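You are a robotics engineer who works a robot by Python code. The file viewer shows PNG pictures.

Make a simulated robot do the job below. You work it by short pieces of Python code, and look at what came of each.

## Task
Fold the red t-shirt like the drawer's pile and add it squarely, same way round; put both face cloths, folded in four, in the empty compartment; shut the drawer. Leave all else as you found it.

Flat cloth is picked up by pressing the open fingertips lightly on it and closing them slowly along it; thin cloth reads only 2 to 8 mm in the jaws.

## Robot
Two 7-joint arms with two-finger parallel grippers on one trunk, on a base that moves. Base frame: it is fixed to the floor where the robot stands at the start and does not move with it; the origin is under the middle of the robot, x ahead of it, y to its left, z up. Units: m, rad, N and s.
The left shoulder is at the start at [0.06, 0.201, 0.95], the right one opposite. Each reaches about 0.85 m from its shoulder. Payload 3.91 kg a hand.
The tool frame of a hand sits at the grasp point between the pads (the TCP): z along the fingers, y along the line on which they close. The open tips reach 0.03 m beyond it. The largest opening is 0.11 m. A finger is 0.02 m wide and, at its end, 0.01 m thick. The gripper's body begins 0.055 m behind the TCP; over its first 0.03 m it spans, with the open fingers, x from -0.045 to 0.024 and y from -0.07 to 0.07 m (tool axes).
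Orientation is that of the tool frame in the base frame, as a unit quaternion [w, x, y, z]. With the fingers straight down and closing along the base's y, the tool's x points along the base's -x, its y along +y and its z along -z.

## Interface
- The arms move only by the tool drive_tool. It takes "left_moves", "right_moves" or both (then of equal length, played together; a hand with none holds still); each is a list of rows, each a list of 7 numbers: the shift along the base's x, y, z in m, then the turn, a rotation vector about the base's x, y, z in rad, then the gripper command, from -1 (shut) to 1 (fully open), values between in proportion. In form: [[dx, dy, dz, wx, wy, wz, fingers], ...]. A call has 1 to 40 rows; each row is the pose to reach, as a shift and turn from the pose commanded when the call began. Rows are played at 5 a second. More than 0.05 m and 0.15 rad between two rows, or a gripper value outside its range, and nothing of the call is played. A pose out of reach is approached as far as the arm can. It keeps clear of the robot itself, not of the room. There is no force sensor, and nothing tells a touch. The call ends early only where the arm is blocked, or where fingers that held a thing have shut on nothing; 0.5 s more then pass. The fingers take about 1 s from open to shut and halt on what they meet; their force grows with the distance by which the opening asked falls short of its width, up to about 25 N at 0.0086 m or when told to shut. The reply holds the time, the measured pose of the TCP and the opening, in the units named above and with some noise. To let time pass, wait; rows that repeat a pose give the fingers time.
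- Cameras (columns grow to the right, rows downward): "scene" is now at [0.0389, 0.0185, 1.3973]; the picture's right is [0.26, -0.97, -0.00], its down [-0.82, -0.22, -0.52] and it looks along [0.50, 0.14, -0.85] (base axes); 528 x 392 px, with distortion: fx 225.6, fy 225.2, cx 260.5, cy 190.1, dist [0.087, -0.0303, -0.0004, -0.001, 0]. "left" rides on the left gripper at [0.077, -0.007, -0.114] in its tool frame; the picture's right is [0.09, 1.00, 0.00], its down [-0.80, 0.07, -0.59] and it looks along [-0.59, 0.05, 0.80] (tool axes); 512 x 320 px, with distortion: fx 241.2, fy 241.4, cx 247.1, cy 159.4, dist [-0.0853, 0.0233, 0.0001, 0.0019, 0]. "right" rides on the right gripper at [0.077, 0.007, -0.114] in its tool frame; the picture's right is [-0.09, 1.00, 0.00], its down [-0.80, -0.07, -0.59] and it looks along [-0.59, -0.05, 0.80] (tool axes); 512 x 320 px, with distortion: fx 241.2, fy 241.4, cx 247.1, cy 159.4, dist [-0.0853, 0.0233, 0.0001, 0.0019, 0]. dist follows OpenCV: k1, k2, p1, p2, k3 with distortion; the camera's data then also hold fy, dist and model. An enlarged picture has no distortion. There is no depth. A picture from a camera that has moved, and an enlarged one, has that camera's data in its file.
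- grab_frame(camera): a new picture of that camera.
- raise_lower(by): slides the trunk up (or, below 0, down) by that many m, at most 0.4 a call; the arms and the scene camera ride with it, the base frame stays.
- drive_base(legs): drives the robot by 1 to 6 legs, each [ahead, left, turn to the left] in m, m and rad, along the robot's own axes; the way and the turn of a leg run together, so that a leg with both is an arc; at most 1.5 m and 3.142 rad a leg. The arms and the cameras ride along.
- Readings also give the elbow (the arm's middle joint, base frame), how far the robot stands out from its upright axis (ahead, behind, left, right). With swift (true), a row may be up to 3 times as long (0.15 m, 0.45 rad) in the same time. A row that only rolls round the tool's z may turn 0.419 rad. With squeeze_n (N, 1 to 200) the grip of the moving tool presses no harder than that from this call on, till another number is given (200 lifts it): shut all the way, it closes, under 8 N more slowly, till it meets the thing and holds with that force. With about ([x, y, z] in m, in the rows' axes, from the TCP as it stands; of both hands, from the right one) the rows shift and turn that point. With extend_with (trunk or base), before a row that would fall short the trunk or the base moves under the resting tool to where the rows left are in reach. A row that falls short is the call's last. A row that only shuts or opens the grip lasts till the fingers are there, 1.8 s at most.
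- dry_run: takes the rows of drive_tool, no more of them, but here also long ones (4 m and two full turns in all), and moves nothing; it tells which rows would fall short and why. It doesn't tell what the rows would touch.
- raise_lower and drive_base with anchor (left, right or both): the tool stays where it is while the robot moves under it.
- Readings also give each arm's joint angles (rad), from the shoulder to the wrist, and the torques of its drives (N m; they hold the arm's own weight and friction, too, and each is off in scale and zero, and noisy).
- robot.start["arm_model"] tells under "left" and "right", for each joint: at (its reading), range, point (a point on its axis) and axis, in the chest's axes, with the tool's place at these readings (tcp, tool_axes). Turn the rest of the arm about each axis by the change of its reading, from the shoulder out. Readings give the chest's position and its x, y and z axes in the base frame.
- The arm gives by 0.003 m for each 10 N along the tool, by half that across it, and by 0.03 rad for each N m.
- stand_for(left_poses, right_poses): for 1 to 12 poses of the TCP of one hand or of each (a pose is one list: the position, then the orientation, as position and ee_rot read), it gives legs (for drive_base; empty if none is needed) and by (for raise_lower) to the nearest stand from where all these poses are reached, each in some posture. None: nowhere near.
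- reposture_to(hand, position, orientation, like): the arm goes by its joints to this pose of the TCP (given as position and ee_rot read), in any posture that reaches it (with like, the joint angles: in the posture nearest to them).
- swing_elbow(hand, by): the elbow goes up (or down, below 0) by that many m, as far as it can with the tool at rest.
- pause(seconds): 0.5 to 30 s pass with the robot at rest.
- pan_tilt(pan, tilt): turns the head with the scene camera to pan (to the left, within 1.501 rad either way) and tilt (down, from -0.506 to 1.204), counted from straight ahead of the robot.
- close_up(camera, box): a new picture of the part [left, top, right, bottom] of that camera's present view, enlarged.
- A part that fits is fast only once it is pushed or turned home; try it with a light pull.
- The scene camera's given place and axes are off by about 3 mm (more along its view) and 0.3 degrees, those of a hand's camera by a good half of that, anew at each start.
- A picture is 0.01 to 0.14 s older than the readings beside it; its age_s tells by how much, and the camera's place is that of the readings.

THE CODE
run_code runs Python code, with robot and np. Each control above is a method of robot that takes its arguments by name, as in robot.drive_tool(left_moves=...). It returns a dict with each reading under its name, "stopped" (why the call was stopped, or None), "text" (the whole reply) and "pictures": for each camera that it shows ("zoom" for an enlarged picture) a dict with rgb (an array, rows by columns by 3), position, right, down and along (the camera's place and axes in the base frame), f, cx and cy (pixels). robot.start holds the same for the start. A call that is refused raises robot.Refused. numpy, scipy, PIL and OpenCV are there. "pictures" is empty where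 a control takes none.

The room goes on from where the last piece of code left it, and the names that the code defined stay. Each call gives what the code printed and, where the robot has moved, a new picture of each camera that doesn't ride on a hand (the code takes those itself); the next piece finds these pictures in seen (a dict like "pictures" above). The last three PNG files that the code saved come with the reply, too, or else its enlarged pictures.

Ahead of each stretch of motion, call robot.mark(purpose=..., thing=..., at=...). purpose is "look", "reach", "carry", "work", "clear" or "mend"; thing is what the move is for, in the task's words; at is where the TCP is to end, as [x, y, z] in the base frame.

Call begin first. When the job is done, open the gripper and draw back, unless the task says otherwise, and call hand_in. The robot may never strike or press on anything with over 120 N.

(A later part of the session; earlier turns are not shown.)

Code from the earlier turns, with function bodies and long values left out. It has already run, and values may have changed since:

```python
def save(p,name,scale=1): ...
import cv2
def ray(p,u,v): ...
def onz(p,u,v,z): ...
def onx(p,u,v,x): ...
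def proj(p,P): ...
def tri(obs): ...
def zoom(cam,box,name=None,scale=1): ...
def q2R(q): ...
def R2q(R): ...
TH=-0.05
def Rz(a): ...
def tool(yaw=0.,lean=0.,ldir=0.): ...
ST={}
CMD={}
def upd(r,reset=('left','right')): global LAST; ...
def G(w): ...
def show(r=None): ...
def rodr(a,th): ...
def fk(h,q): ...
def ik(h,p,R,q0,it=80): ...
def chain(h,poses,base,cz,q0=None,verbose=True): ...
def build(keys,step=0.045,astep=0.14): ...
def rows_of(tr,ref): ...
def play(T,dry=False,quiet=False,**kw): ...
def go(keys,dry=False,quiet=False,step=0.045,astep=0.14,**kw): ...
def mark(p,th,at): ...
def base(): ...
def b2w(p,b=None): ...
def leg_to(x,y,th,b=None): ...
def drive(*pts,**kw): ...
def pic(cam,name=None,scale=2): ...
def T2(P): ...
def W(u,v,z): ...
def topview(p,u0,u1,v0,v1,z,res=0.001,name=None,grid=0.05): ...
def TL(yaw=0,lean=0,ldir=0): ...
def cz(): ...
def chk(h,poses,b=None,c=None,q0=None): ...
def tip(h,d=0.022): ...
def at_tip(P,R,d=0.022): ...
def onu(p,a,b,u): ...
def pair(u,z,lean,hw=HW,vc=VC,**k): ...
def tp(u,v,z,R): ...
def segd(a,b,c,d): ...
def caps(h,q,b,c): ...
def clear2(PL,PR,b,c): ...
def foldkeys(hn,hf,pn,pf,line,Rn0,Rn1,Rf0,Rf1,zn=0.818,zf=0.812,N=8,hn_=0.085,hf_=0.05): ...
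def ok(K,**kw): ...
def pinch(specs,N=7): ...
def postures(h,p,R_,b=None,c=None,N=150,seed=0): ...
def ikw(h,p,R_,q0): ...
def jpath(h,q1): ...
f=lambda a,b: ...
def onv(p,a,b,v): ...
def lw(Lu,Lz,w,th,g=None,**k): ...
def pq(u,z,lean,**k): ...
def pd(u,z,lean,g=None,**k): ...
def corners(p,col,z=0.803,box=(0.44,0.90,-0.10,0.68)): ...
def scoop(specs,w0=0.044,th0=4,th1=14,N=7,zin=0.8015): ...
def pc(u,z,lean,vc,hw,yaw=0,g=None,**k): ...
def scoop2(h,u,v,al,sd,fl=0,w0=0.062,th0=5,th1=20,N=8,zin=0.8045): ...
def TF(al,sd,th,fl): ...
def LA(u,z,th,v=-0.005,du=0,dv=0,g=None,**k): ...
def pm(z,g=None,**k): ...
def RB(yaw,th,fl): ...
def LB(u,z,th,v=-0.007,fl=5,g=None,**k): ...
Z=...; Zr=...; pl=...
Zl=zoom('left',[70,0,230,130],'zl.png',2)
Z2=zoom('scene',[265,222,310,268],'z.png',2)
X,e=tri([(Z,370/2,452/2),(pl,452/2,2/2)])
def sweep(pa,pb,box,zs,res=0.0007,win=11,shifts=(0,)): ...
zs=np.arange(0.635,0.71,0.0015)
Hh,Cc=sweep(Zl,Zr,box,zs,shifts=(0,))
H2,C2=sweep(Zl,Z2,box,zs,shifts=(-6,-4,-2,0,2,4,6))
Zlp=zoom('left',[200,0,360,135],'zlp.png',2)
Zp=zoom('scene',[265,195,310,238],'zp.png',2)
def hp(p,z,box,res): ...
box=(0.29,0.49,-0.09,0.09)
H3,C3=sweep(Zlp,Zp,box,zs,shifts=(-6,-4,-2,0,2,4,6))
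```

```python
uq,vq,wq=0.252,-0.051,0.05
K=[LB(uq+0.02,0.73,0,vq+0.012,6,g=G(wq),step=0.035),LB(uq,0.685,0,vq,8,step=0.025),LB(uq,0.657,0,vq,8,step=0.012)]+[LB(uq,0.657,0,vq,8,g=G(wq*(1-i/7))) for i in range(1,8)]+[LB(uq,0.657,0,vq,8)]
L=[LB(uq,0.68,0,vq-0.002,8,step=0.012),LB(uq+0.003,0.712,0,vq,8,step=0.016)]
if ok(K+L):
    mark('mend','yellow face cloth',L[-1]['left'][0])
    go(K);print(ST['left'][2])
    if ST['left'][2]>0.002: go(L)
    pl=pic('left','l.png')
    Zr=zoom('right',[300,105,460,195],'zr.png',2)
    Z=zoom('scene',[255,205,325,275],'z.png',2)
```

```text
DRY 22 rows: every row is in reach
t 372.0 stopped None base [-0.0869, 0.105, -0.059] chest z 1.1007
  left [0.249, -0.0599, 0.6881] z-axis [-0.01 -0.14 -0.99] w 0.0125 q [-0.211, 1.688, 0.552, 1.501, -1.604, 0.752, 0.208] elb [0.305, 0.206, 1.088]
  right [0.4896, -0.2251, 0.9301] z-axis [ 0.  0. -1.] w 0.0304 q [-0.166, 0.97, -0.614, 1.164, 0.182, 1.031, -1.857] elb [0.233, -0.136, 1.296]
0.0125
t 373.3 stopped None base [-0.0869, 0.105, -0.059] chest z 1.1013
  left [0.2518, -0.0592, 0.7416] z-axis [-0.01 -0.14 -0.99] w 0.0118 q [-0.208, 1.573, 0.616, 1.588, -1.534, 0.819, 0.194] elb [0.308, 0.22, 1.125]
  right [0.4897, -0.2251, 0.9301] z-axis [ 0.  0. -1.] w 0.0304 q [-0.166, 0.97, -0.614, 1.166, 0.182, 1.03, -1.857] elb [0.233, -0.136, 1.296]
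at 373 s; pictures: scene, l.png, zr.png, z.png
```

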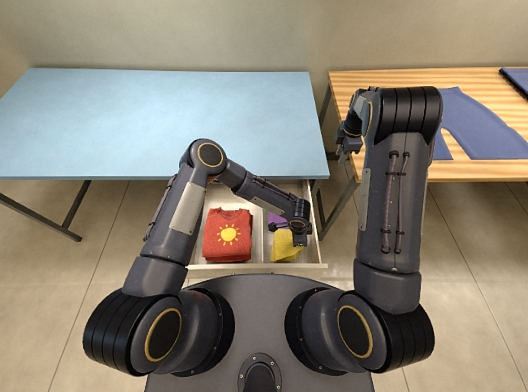

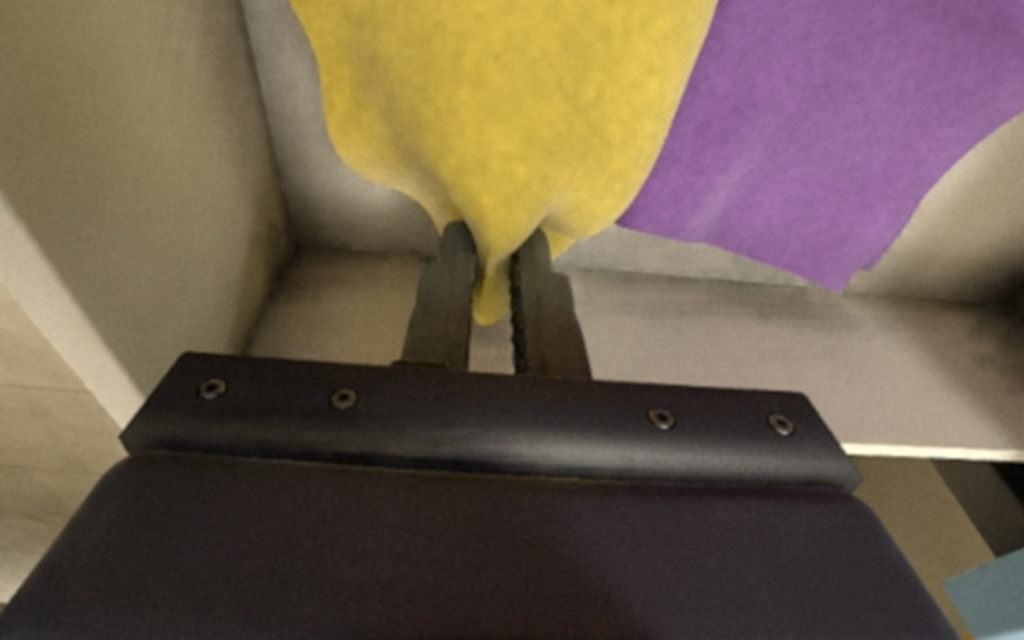

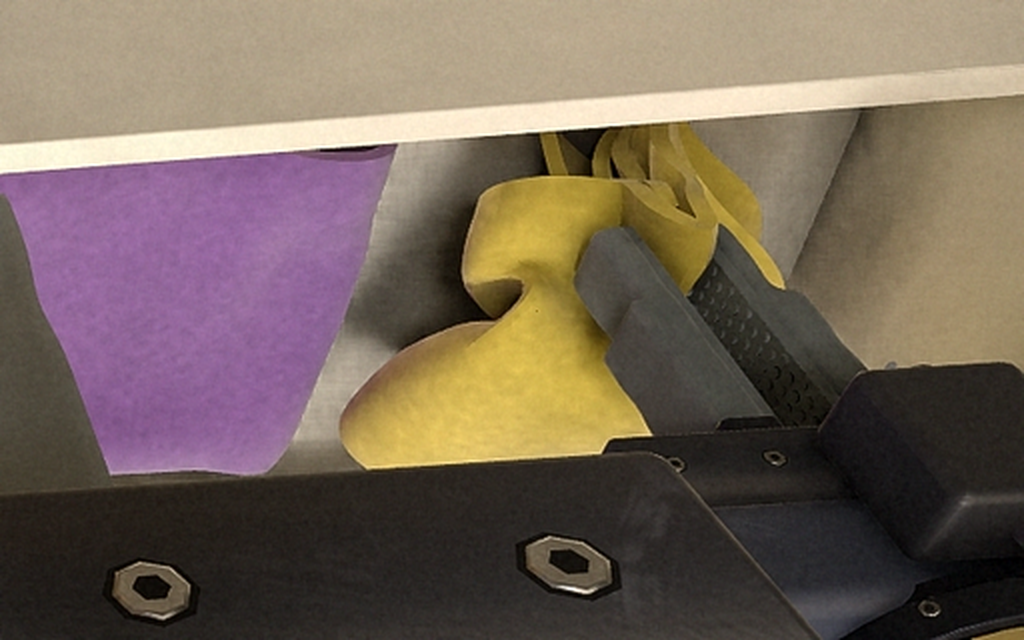

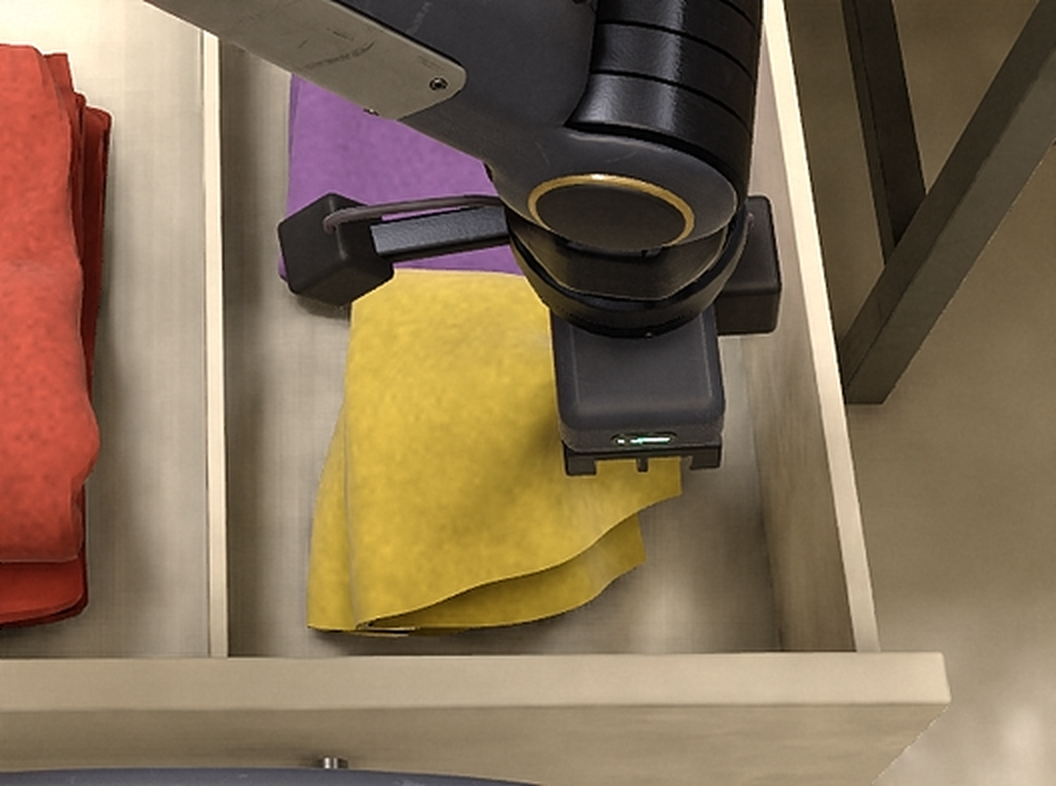

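```python
Zr=zoom('right',[355,112,435,168],'zr.png',2)
Zl=zoom('left',[140,40,340,180],'zl.png',2)
Z=zoom('scene',[268,228,312,268],'z.png',2)
print(T2(Zr['position']))
```

```text
[ 0.4922 -0.2785  1.045 ]
at 373 s; pictures: zr.png, zl.png, z.png
```

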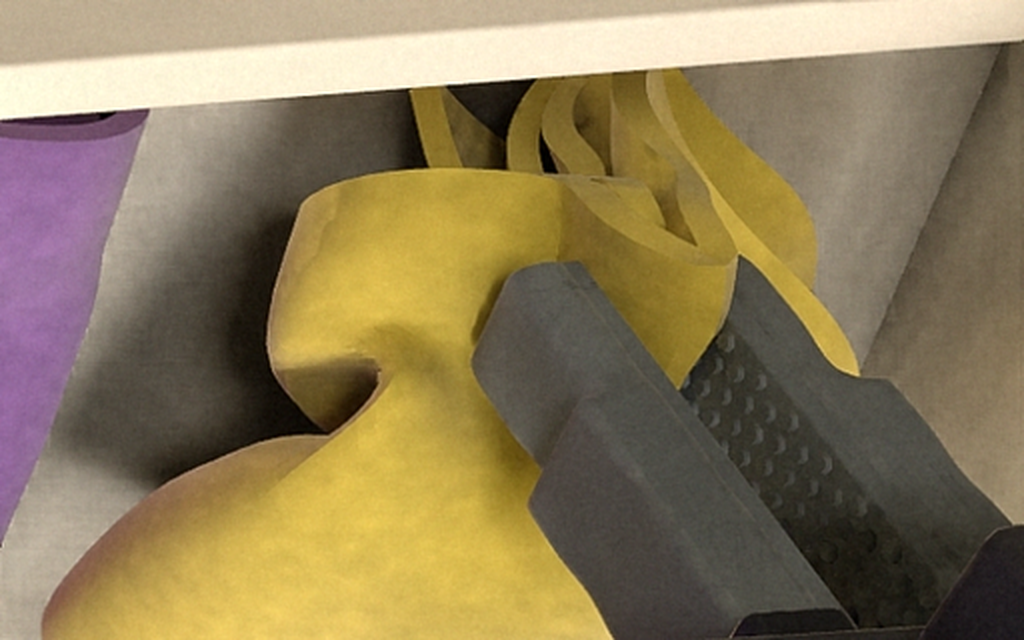

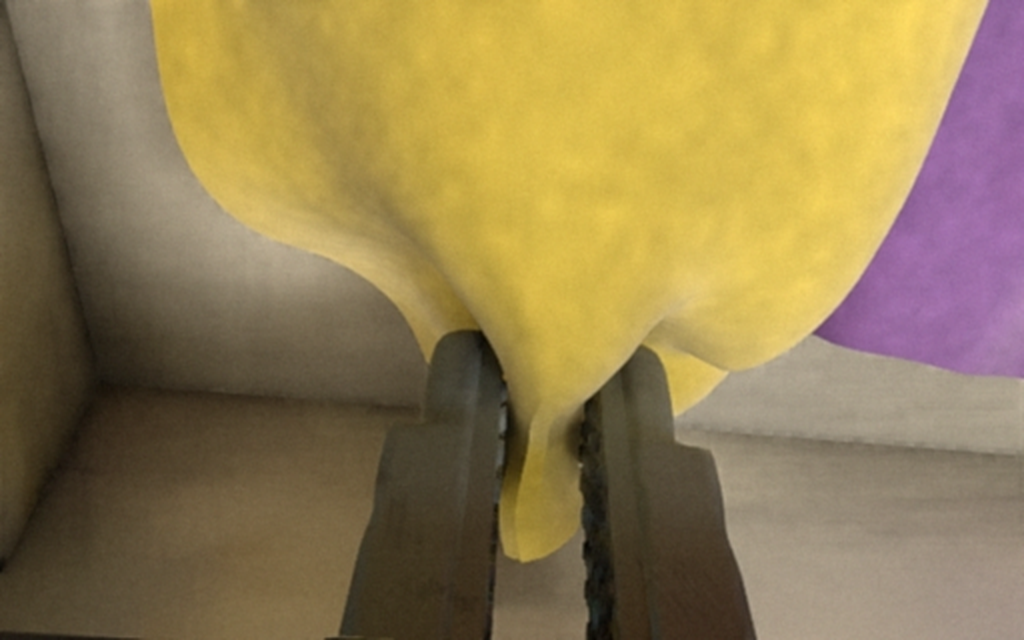

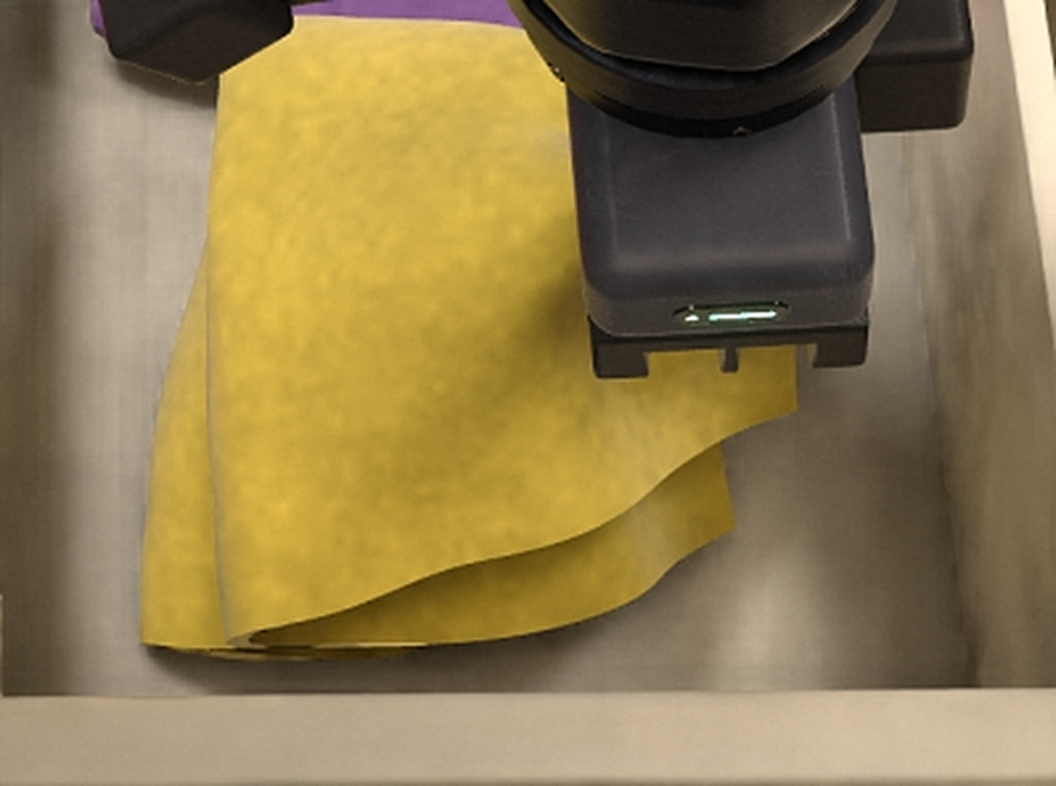

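```python
K=[LB(uq+0.002,0.708,0,-0.068,24,step=0.01,astep=0.1),LB(uq,0.683,0,-0.068,24,step=0.013),LB(uq-0.002,0.669,0,-0.056,20,step=0.007),LB(uq-0.004,0.662,0,-0.046,12,step=0.007),
   LB(uq-0.004,0.661,0,-0.046,10,g=G(0.056),n=5),LB(uq-0.002,0.70,0,-0.043,7,step=0.02),LB(0.31,0.81,0,-0.01,0,step=0.045)]
if ok(K):
    mark('mend','yellow face cloth',K[3]['left'][0])
    go(K)
    pl=pic('left','l.png')
    Zr=zoom('right',[300,105,460,195],'zr.png',2)
    Z=zoom('scene',[255,205,325,275],'z.png',2)
```

```text
DRY 20 rows: every row is in reach
t 378.0 stopped None base [-0.0869, 0.105, -0.059] chest z 1.1018
  left [0.3093, -0.0256, 0.8399] z-axis [-0. -0. -1.] w 0.0558 q [-0.175, 1.37, 0.731, 1.546, -1.279, 1.107, -0.056] elb [0.306, 0.255, 1.185]
  right [0.4897, -0.2251, 0.93] z-axis [ 0.  0. -1.] w 0.0304 q [-0.164, 0.972, -0.614, 1.166, 0.182, 1.028, -1.857] elb [0.233, -0.136, 1.297]
at 378 s; pictures: scene, l.png, zr.png, z.png
```

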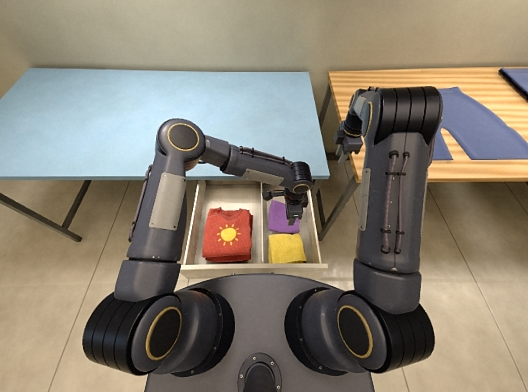

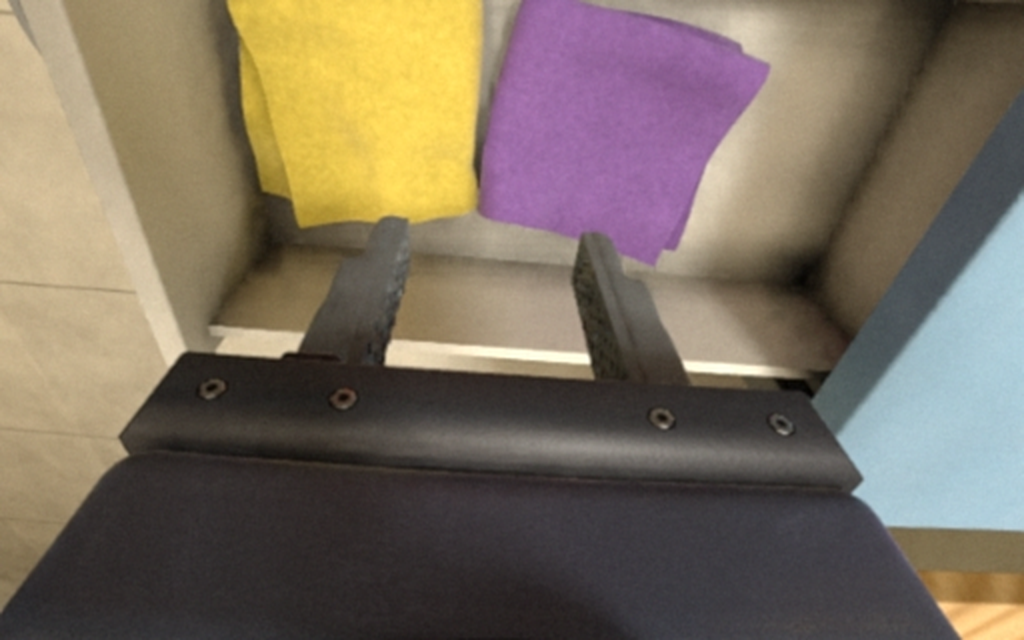

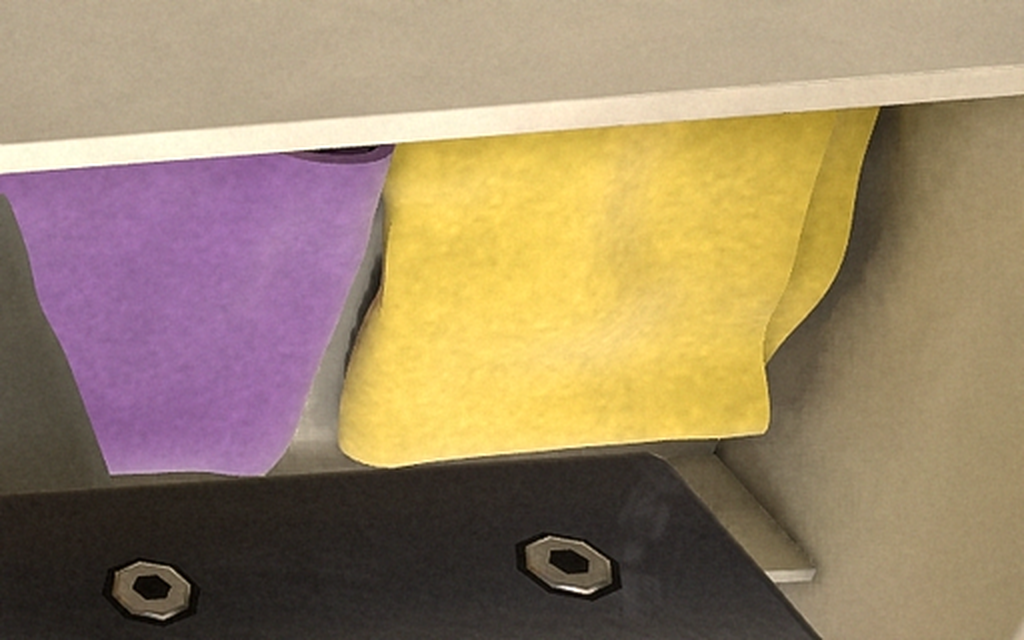

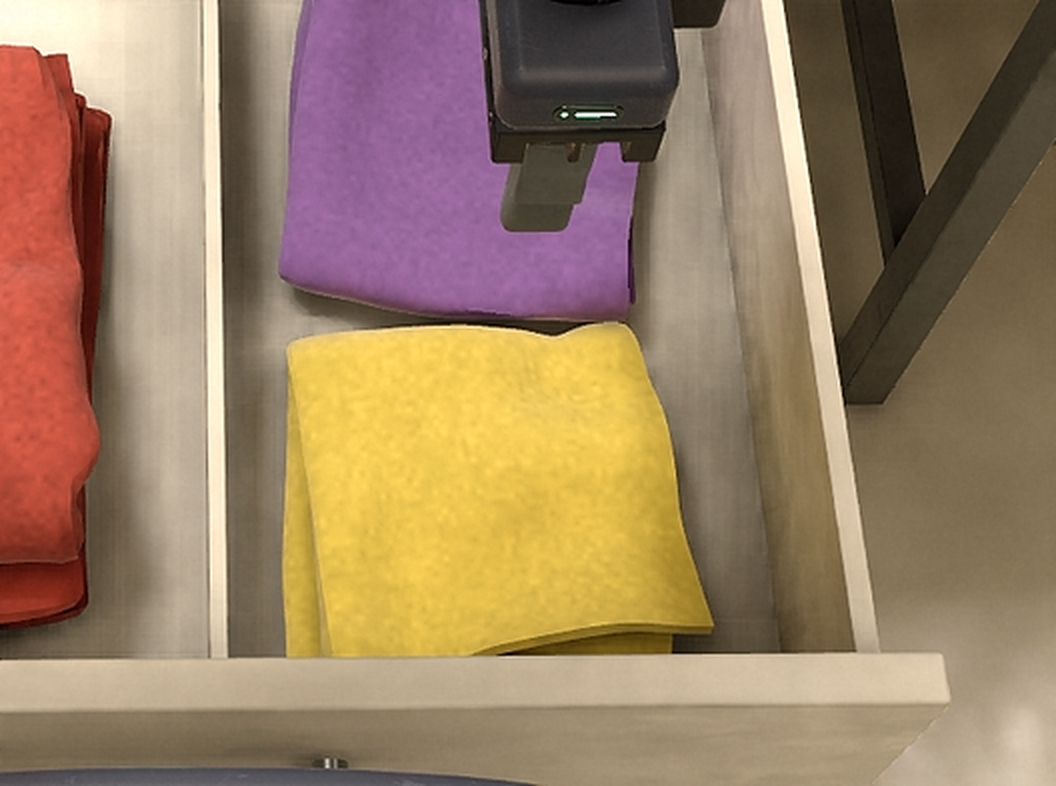

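```python
Zl=zoom('left',[100,0,260,130],'zl.png',2)
Z2=zoom('scene',[265,222,310,268])
box=(0.15,0.33,-0.09,0.09)
H2,C2=sweep(Zl,Z2,box,zs,shifts=(-6,-4,-2,0,2,4,6))
print('      '+' '.join('%9.3f'%v for v in np.arange(0.05,-0.075,-0.02)))
for u in np.arange(0.30,0.17,-0.02):
    i=int((box[1]-u)/0.0007)
    print('%.2f '%u+' '.join('%.3f/%.1f'%(H2[i,int((box[3]-v)/0.0007)],C2[i,int((box[3]-v)/0.0007)]) for v in np.arange(0.05,-0.075,-0.02)))
topview(pl,0.14,0.5,-0.11,0.09,0.662,0.0004,'tv.png')
def PU(uf,th,z=0.735,v=0.125,du=0,g=None,**k):
    a=tp(uf-0.01*np.cos(np.radians(th))+du,v,z-0.01*np.sin(np.radians(th))+0.005,TL(-90,th,0))
    if g is not None: a+=(g,)
    return dict(left=a,**k)
d=0.18
K=[PU(0.115,16,0.80,0.07,du=d,g=-1),PU(0.12,26,0.745,du=d),PU(0.137,28,du=d),PU(0.25,42,du=d),PU(0.38,54,du=d),PU(0.513,60,du=d),PU(0.40,50,0.80,0.2,du=d)]
print(ok(K))
```

```text
0.050     0.030     0.010    -0.010    -0.030    -0.050    -0.070
0.30 0.635/0.3 0.663/0.3 0.662/0.4 0.657/0.7 0.659/0.7 0.659/0.6 0.656/0.4
0.28 0.671/0.5 0.671/0.8 0.671/0.8 0.671/0.7 0.665/0.6 0.665/0.7 0.665/0.5
0.26 0.671/0.6 0.671/0.8 0.671/0.8 0.672/0.8 0.671/0.6 0.669/0.6 0.653/0.2
0.24 0.671/0.6 0.669/0.8 0.671/0.7 0.674/0.8 0.671/0.6 0.668/0.6 0.657/0.3
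0.22 0.671/0.6 0.668/0.6 0.666/0.5 0.668/0.5 0.665/0.7 0.665/0.7 0.665/0.7
0.20 0.635/0.6 0.666/0.6 0.663/0.7 0.666/0.6 0.668/0.5 0.669/0.5 0.671/0.7
0.18 0.692/0.4 0.657/0.2 0.663/0.4 0.674/0.6 0.696/0.6 0.674/0.3 0.689/0.5
DRY 18 rows: every row is in reach
True
at 378 s; pictures: scene, zl.png, tv.png
```

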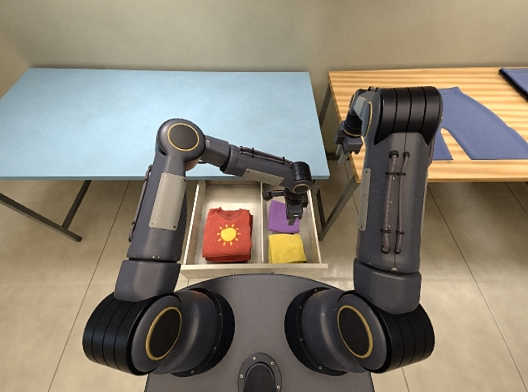

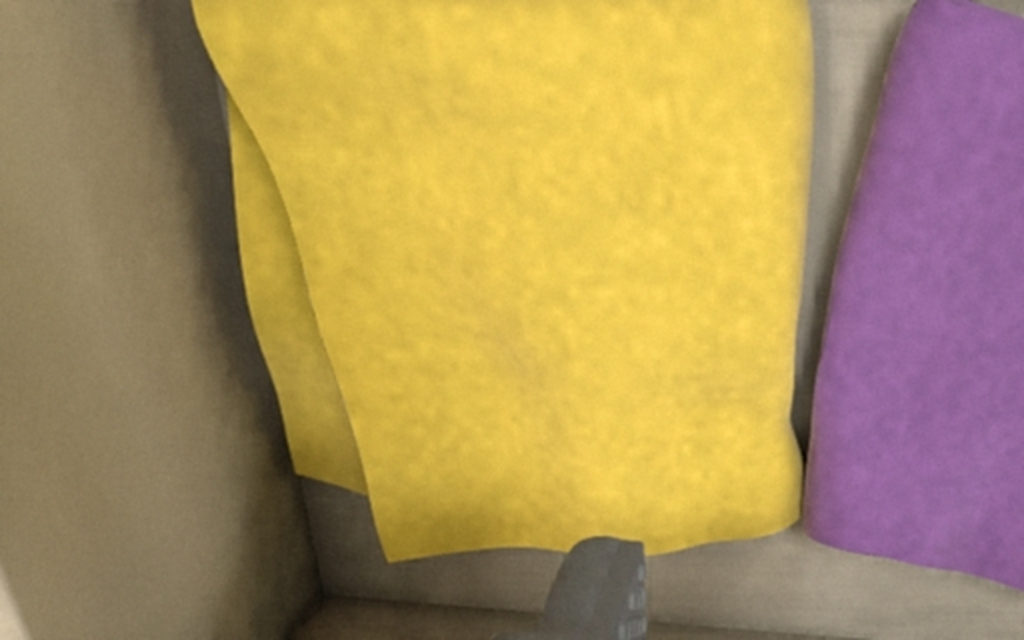

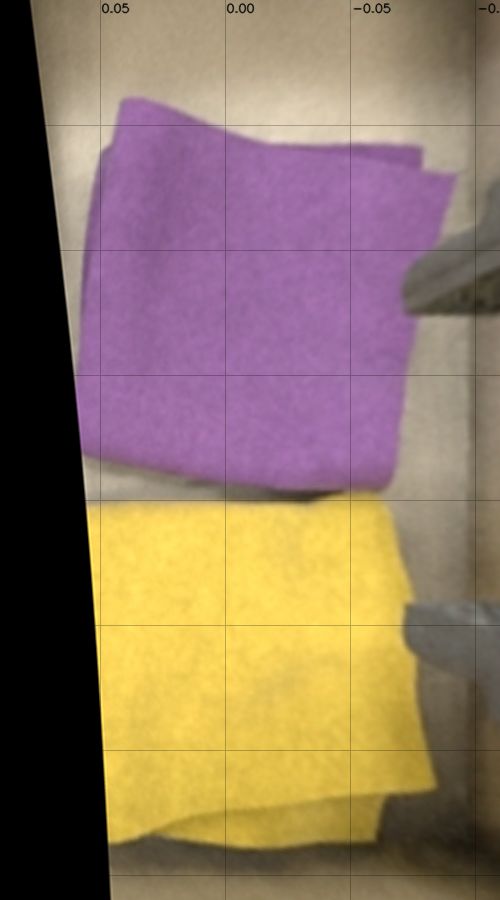

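```python
Zs=zoom('scene',[190,190,270,275],'zs.png',2)
B=W(-0.272,0.105,0)
mark('reach','drawer',PU(0.137,28)['left'][0])
r=drive((B[0],B[1],TH))
print(T2(np.r_[base()[:2],0]),T2(tip('left',0.03)),T2(tip('right',0.03)))
p=pic('scene','s.png')
Z=zoom('scene',[190,125,330,245],'z.png',2)
```

```text
t 379.9 stopped None base [-0.2643, 0.1218, -0.055] chest z 1.102
  left [0.132, -0.0105, 0.8396] z-axis [-0. -0. -1.] w 0.0558 q [-0.175, 1.37, 0.73, 1.548, -1.281, 1.105, -0.052] elb [0.127, 0.27, 1.185]
  right [0.3141, -0.2086, 0.9305] z-axis [ 0.  0. -1.] w 0.0304 q [-0.164, 0.97, -0.614, 1.168, 0.182, 1.028, -1.857] elb [0.057, -0.121, 1.297]
[-0.2701  0.1084  0.    ] [ 0.1323 -0.004   0.8096] [ 0.3243 -0.1926  0.9005]
at 380 s; pictures: scene, zs.png, s.png, z.png
```

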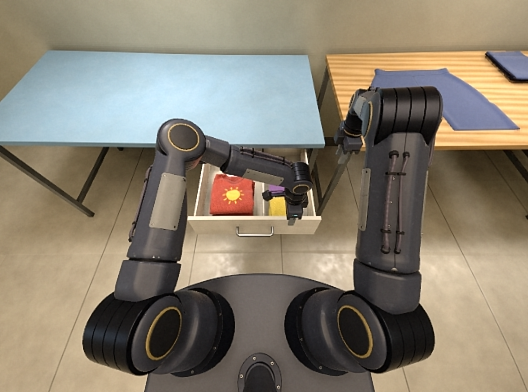

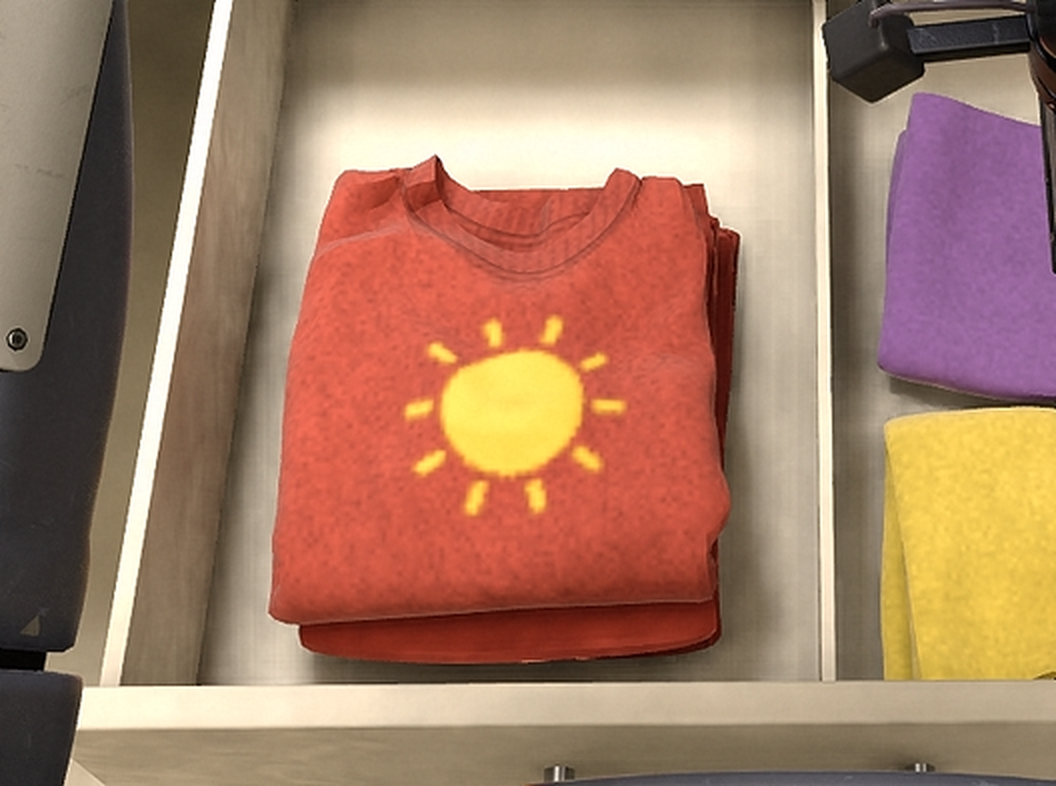

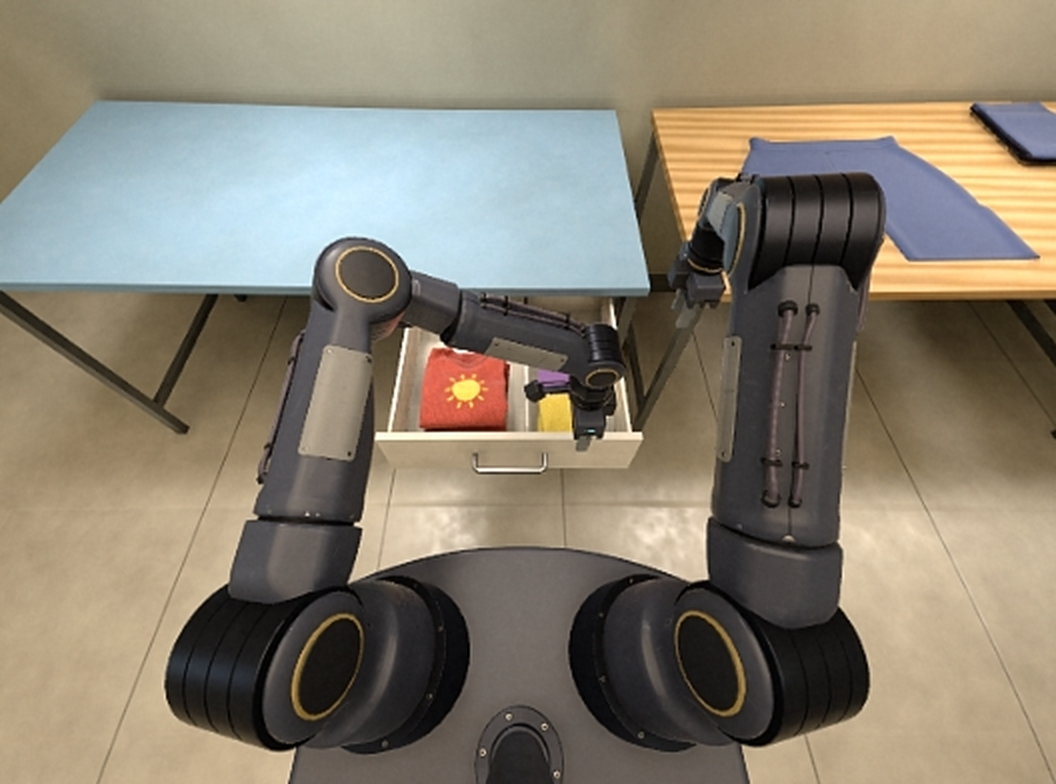

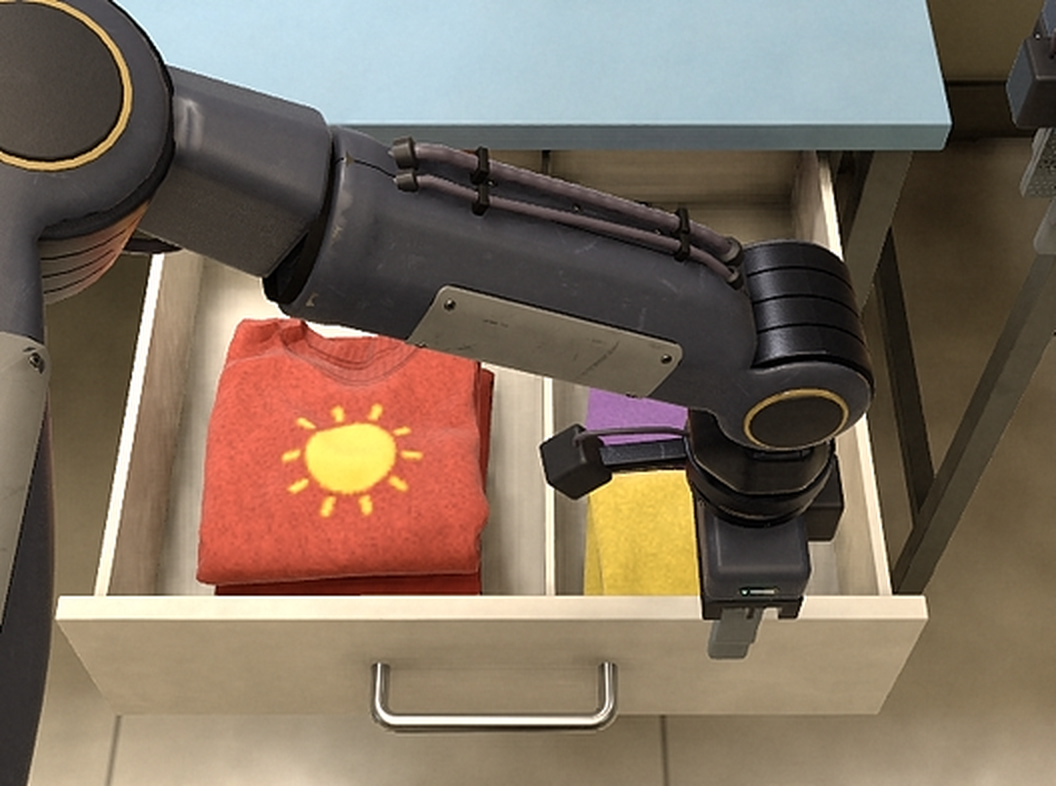

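```python
uf=T2(onz(Z,490/2,619/2,0.762))[0];ue=T2(onz(Z,600/2,124/2,0.80))[0];print(uf,ue,T2(onz(Z,495/2,721/2,0.699)))
uf=0.137;uc=0.510
K=[PU(0.115,15,0.795,0.07,g=G(0.02),step=0.03),PU(0.115,25,0.745,g=-1,step=0.03),PU(uf,28,step=0.012),PU(0.165,32,step=0.014),PU(0.26,43,step=0.027),PU(0.38,54,step=0.03),PU(0.46,59,step=0.027),PU(0.495,60,step=0.017),PU(uc+0.003,60,step=0.007)]
if ok(K):
    mark('work','drawer',K[-1]['left'][0])
    r=go(K)
    print('tip',T2(tip('left',0.03)),'cmd',T2(CMD['left'][0]+CMD['left'][1].apply([0,0,0.03])))
    print(r['text'][:1500])
    pl=pic('left','l.png');pr=pic('right','r.png')
    Z=zoom('scene',[190,120,340,200],'z.png',2)
```

```text
0.1399187090811913 0.49610595667405705 [0.1019 0.1262 0.699 ]
DRY 27 rows: every row is in reach
t 385.6 stopped None base [-0.2645, 0.1218, -0.055] chest z 1.1022
  left [0.4827, 0.1008, 0.747] z-axis [ 0.86 -0.04 -0.5 ] w 0.0 q [-0.084, 1.717, 0.187, 0.803, -2.552, 0.576, 0.604] elb [0.133, 0.257, 1.066]
  right [0.3137, -0.2083, 0.9306] z-axis [ 0.  0. -1.] w 0.0304 q [-0.162, 0.974, -0.614, 1.162, 0.182, 1.03, -1.857] elb [0.058, -0.121, 1.296]
tip [0.508  0.125  0.7313] cmd [0.508  0.125  0.7313]
time: 385.6
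left_position: [0.4827, 0.1008, 0.747]
left_ee_rot: [0.36, 0.63, 0.595, 0.346]
left_grip_width: 0.0
left_joint angles: [-0.084, 1.717, 0.187, 0.803, -2.552, 0.576, 0.604]
left_joint torques: [-6.33, -16.17, 1.79, -5.21, -0.64, 0.6, -0.26]
left_elbow: [0.133, 0.257, 1.066]
right_position: [0.3137, -0.2083, 0.9306]
right_ee_rot: [0.002, -0.691, 0.723, -0.001]
right_grip_width: 0.0304
right_joint angles: [-0.162, 0.974, -0.614, 1.162, 0.182, 1.03, -1.857]
right_joint torques: [-5.31, -16.5, -0.9, -5.15, -0.04, 0.09, 0.03]
right_elbow: [0.058, -0.121, 1.296]
left joints allow a turn about the tool's z of: [5.585, -2.793]
trunk travel left (down, up): [-0.546, 0.044]
robot x, y, heading: [-0.2645, 0.1218, -0.055]
stands out: [0.78, 0.29, 0.29, 0.4]
chest position: [-0.2657, 0.118, 1.1022]
chest axes: [[0.9988, -0.0482, -0.0014], [0.0482, 0.9988, 0.0005], [0.0013, -0.0006, 1.0]]
head pan, tilt: [0.0, 1.0]
at 386 s; pictures: scene, l.png, r.png, z.png
```

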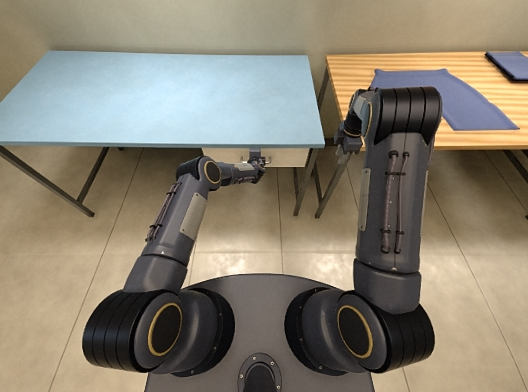

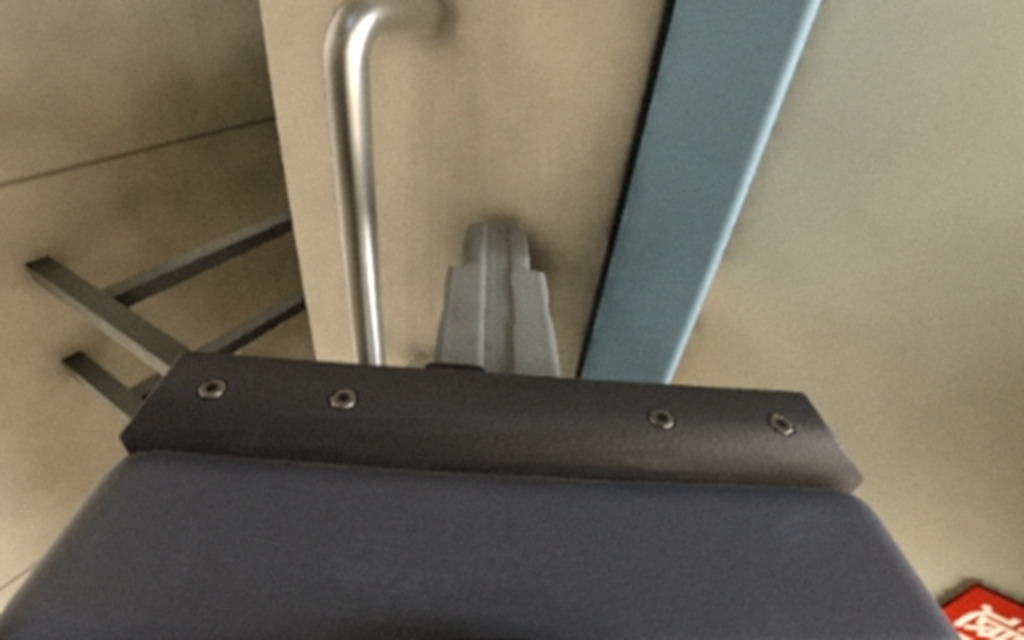

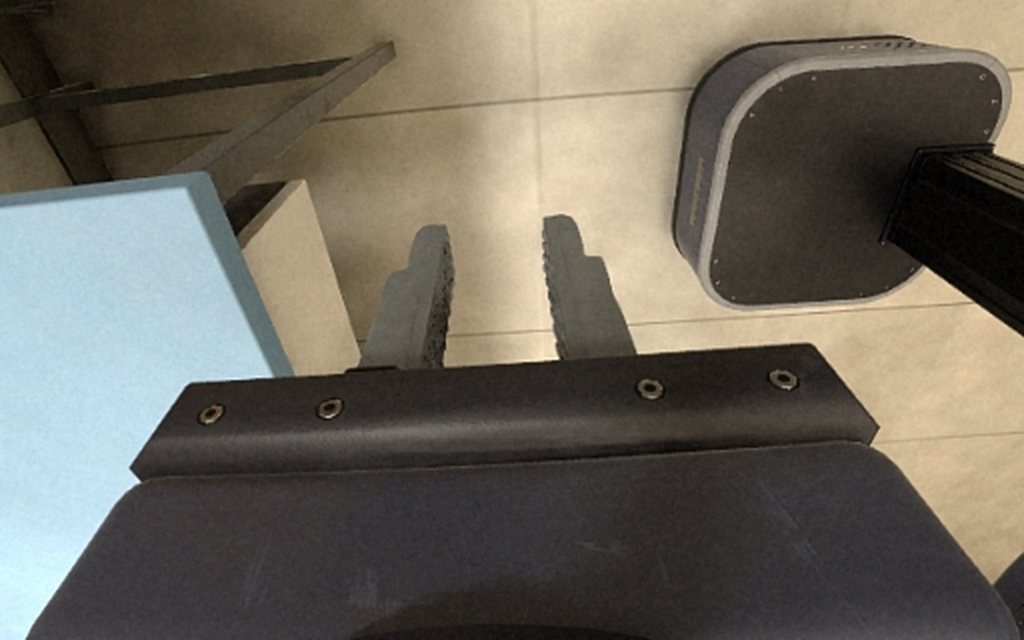

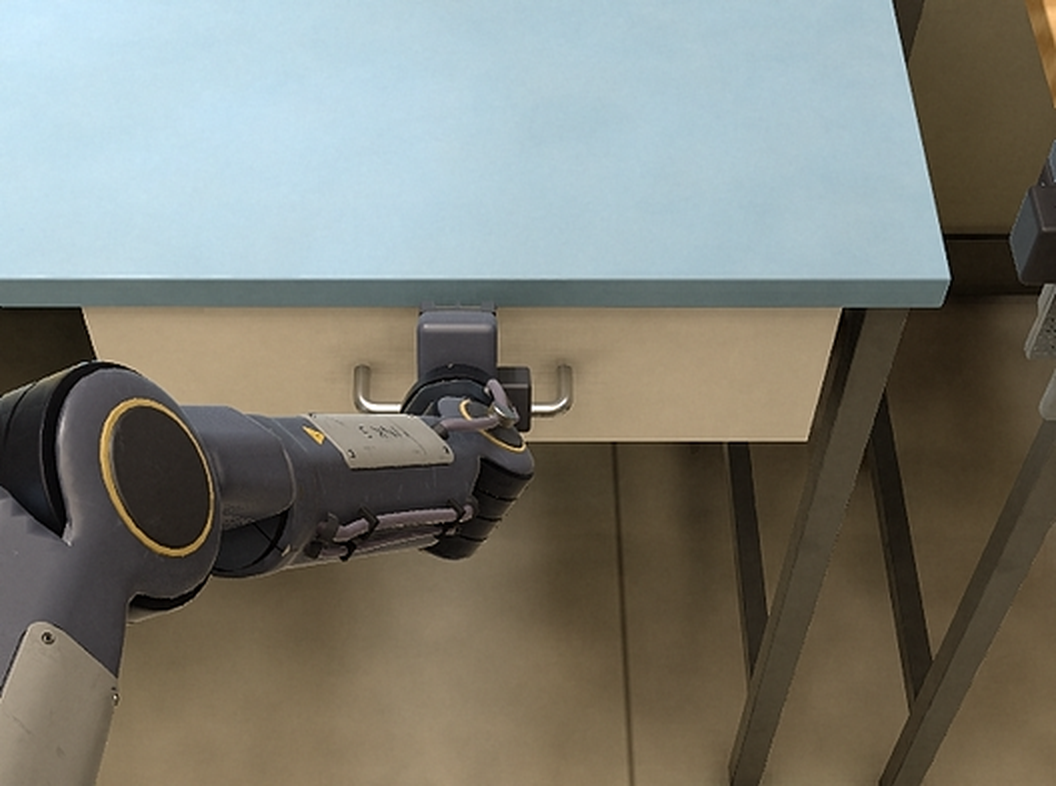

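```python
Zh=zoom('scene',[232,150,282,175],'zh.png',1)
print('handle',T2(onz(Z,385/2,409/2,0.699)),'first',T2(np.array([0.4805,0.101,0.699])))
K=[PU(uc+0.0065,60)]
if ok(K):
    r=go(K)
    print('tip',T2(tip('left',0.03)),'cmd',T2(CMD['left'][0]+CMD['left'][1].apply([0,0,0.03])))
    print([l for l in r['text'].split('\n') if 'left_joint torques' in l or 'chest' in l])
    Zh2=zoom('scene',[232,150,282,175],'zh2.png',1)
    def bar(Zq):
        g=Zq['rgb'].astype(float).sum(-1);c=proj(Zq,W(0.476,0.175,0.699)[None])[0];x=int(c[0]);y0=int(c[1])
        col=g[y0-15:y0+15,x-4:x+4].mean(1);w=np.clip(col-np.percentile(col,80),0,None);y=y0-15+(w*np.arange(30)).sum()/w.sum();return T2(onz(Zq,x,y,0.699))
    print(bar(Zh),bar(Zh2))
```

```text
handle [0.4728 0.1816 0.699 ] first [0.4749 0.1249 0.699 ]
DRY 1 rows: every row is in reach
t 386.1 stopped None base [-0.2646, 0.1218, -0.055] chest z 1.1022
  left [0.4827, 0.1008, 0.747] z-axis [ 0.86 -0.04 -0.5 ] w 0.0 q [-0.086, 1.721, 0.187, 0.794, -2.543, 0.569, 0.597] elb [0.133, 0.257, 1.065]
  right [0.313, -0.208, 0.931] z-axis [ 0.  0. -1.] w 0.0304 q [-0.162, 0.976, -0.613, 1.161, 0.182, 1.03, -1.857] elb [0.058, -0.121, 1.296]
tip [0.5115 0.125  0.7313] cmd [0.5115 0.125  0.7313]
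['left_joint torques: [-6.88, -16.85, 1.35, -6.98, -0.88, 0.52, -0.4]', 'chest position: [-0.2668, 0.1182, 1.1022]', 'chest axes: [[0.9988, -0.0481, -0.0004], [0.0481, 0.9988, 0.0003], [0.0004, -0.0004, 1.0]]']
[0.4746 0.1754 0.699 ] [0.4744 0.1751 0.699 ]
at 386 s; pictures: scene, zh.png, zh2.png
```

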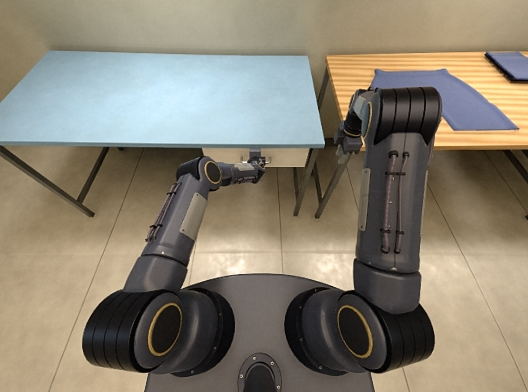

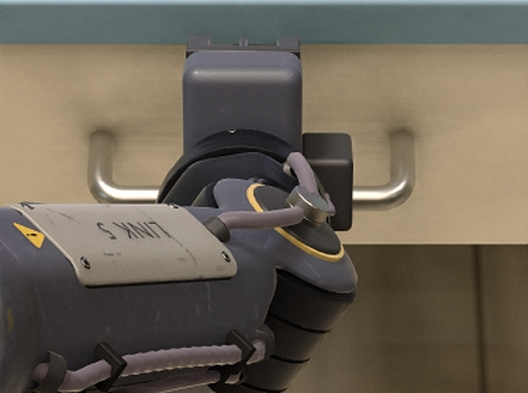

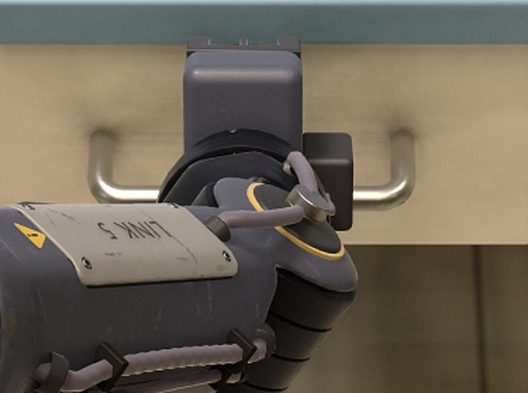

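```python
K=[PU(0.47,58,0.745,step=0.025),dict(left=tp(0.39,0.17,0.785,TL(-90,45,0))+(0.0,),right=(None,None,0.0)),dict(left=tp(0.30,0.24,0.85,TL(-90,25,0))+(1.0,),right=(None,None,1.0))]
if ok(K):
    mark('clear','drawer',K[-1]['left'][0])
    go(K)
    p=pic('scene','s.png')
    Z=zoom('scene',[190,120,340,200],'z.png',2)
    Zh3=zoom('scene',[232,150,282,175]);print(bar(Zh3))
```

```text
DRY 8 rows: every row is in reach
t 388.2 stopped None base [-0.2644, 0.1218, -0.055] chest z 1.1022
  left [0.299, 0.2258, 0.8771] z-axis [ 0.43 -0.02 -0.9 ] w 0.11 q [-0.003, 0.894, 0.159, 1.749, -1.478, 0.476, -0.222] elb [0.069, 0.376, 1.302]
  right [0.3149, -0.2085, 0.9303] z-axis [ 0.  0. -1.] w 0.11 q [-0.161, 0.974, -0.611, 1.161, 0.182, 1.033, -1.857] elb [0.057, -0.122, 1.296]
[0.4744 0.1753 0.699 ]
at 388 s; pictures: scene, s.png, z.png
```

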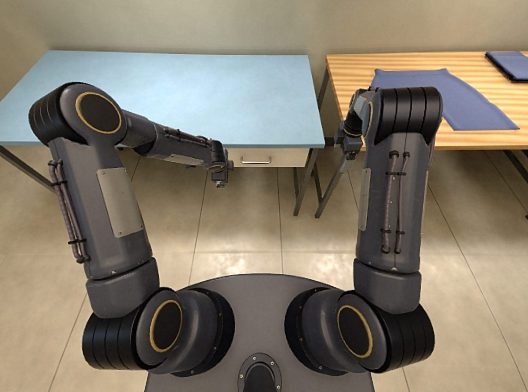

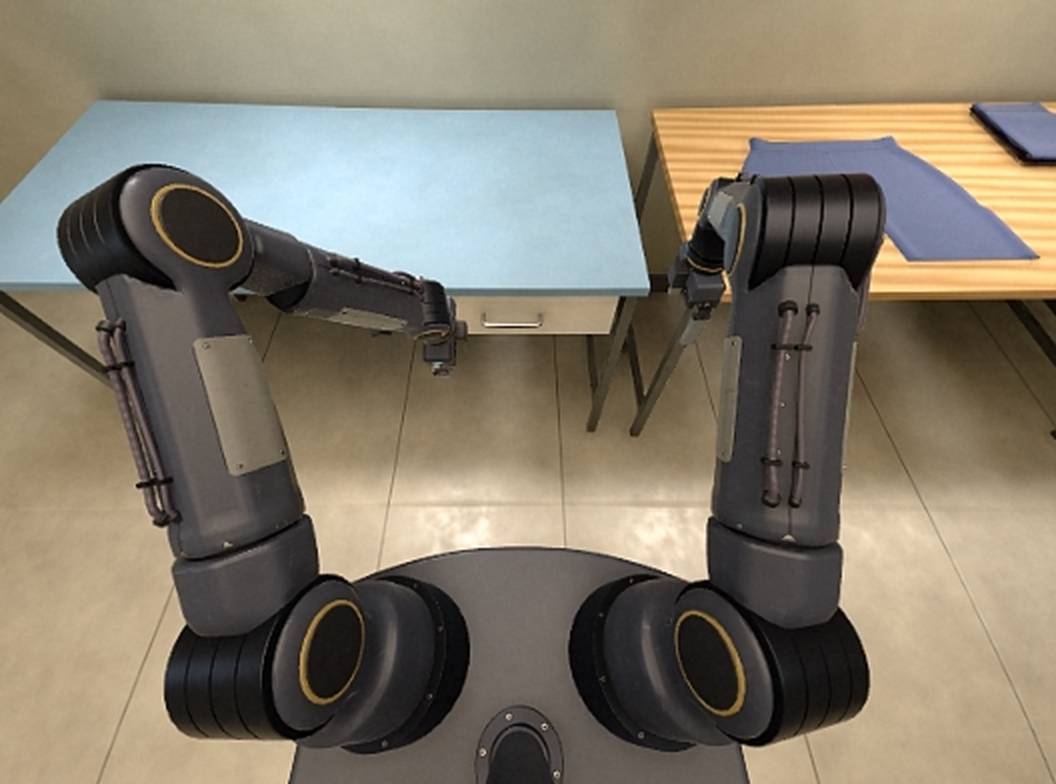

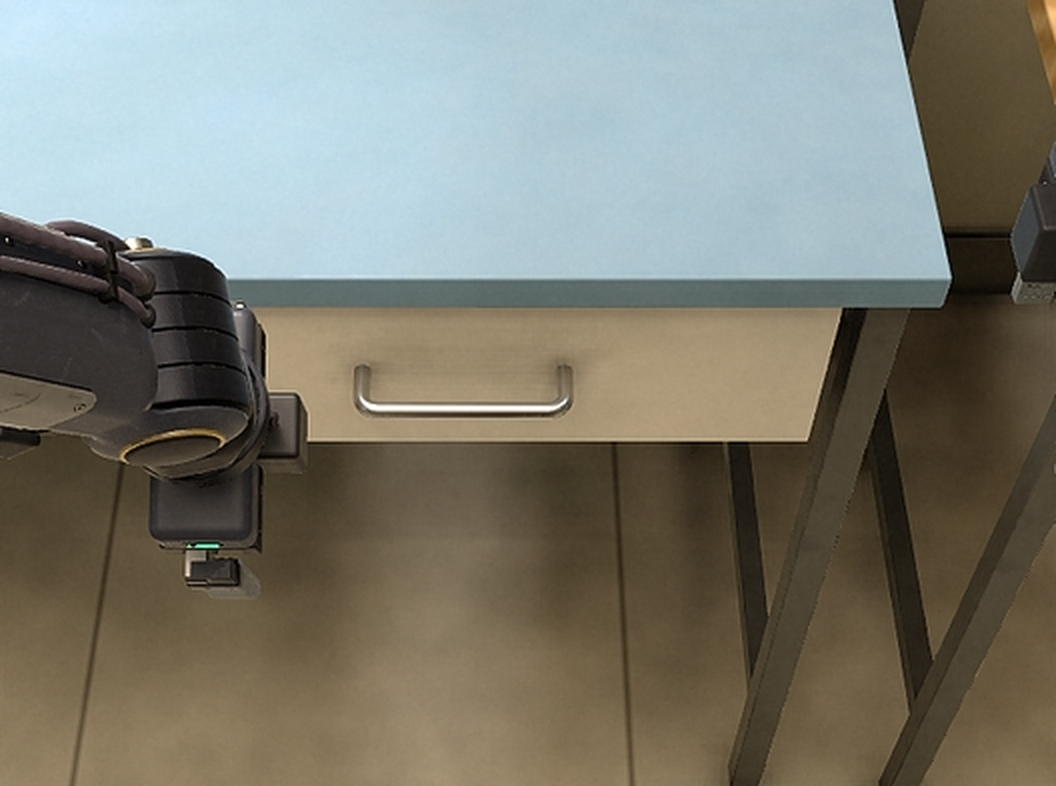

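Request:
hand_in()

```text
Handed in.
```

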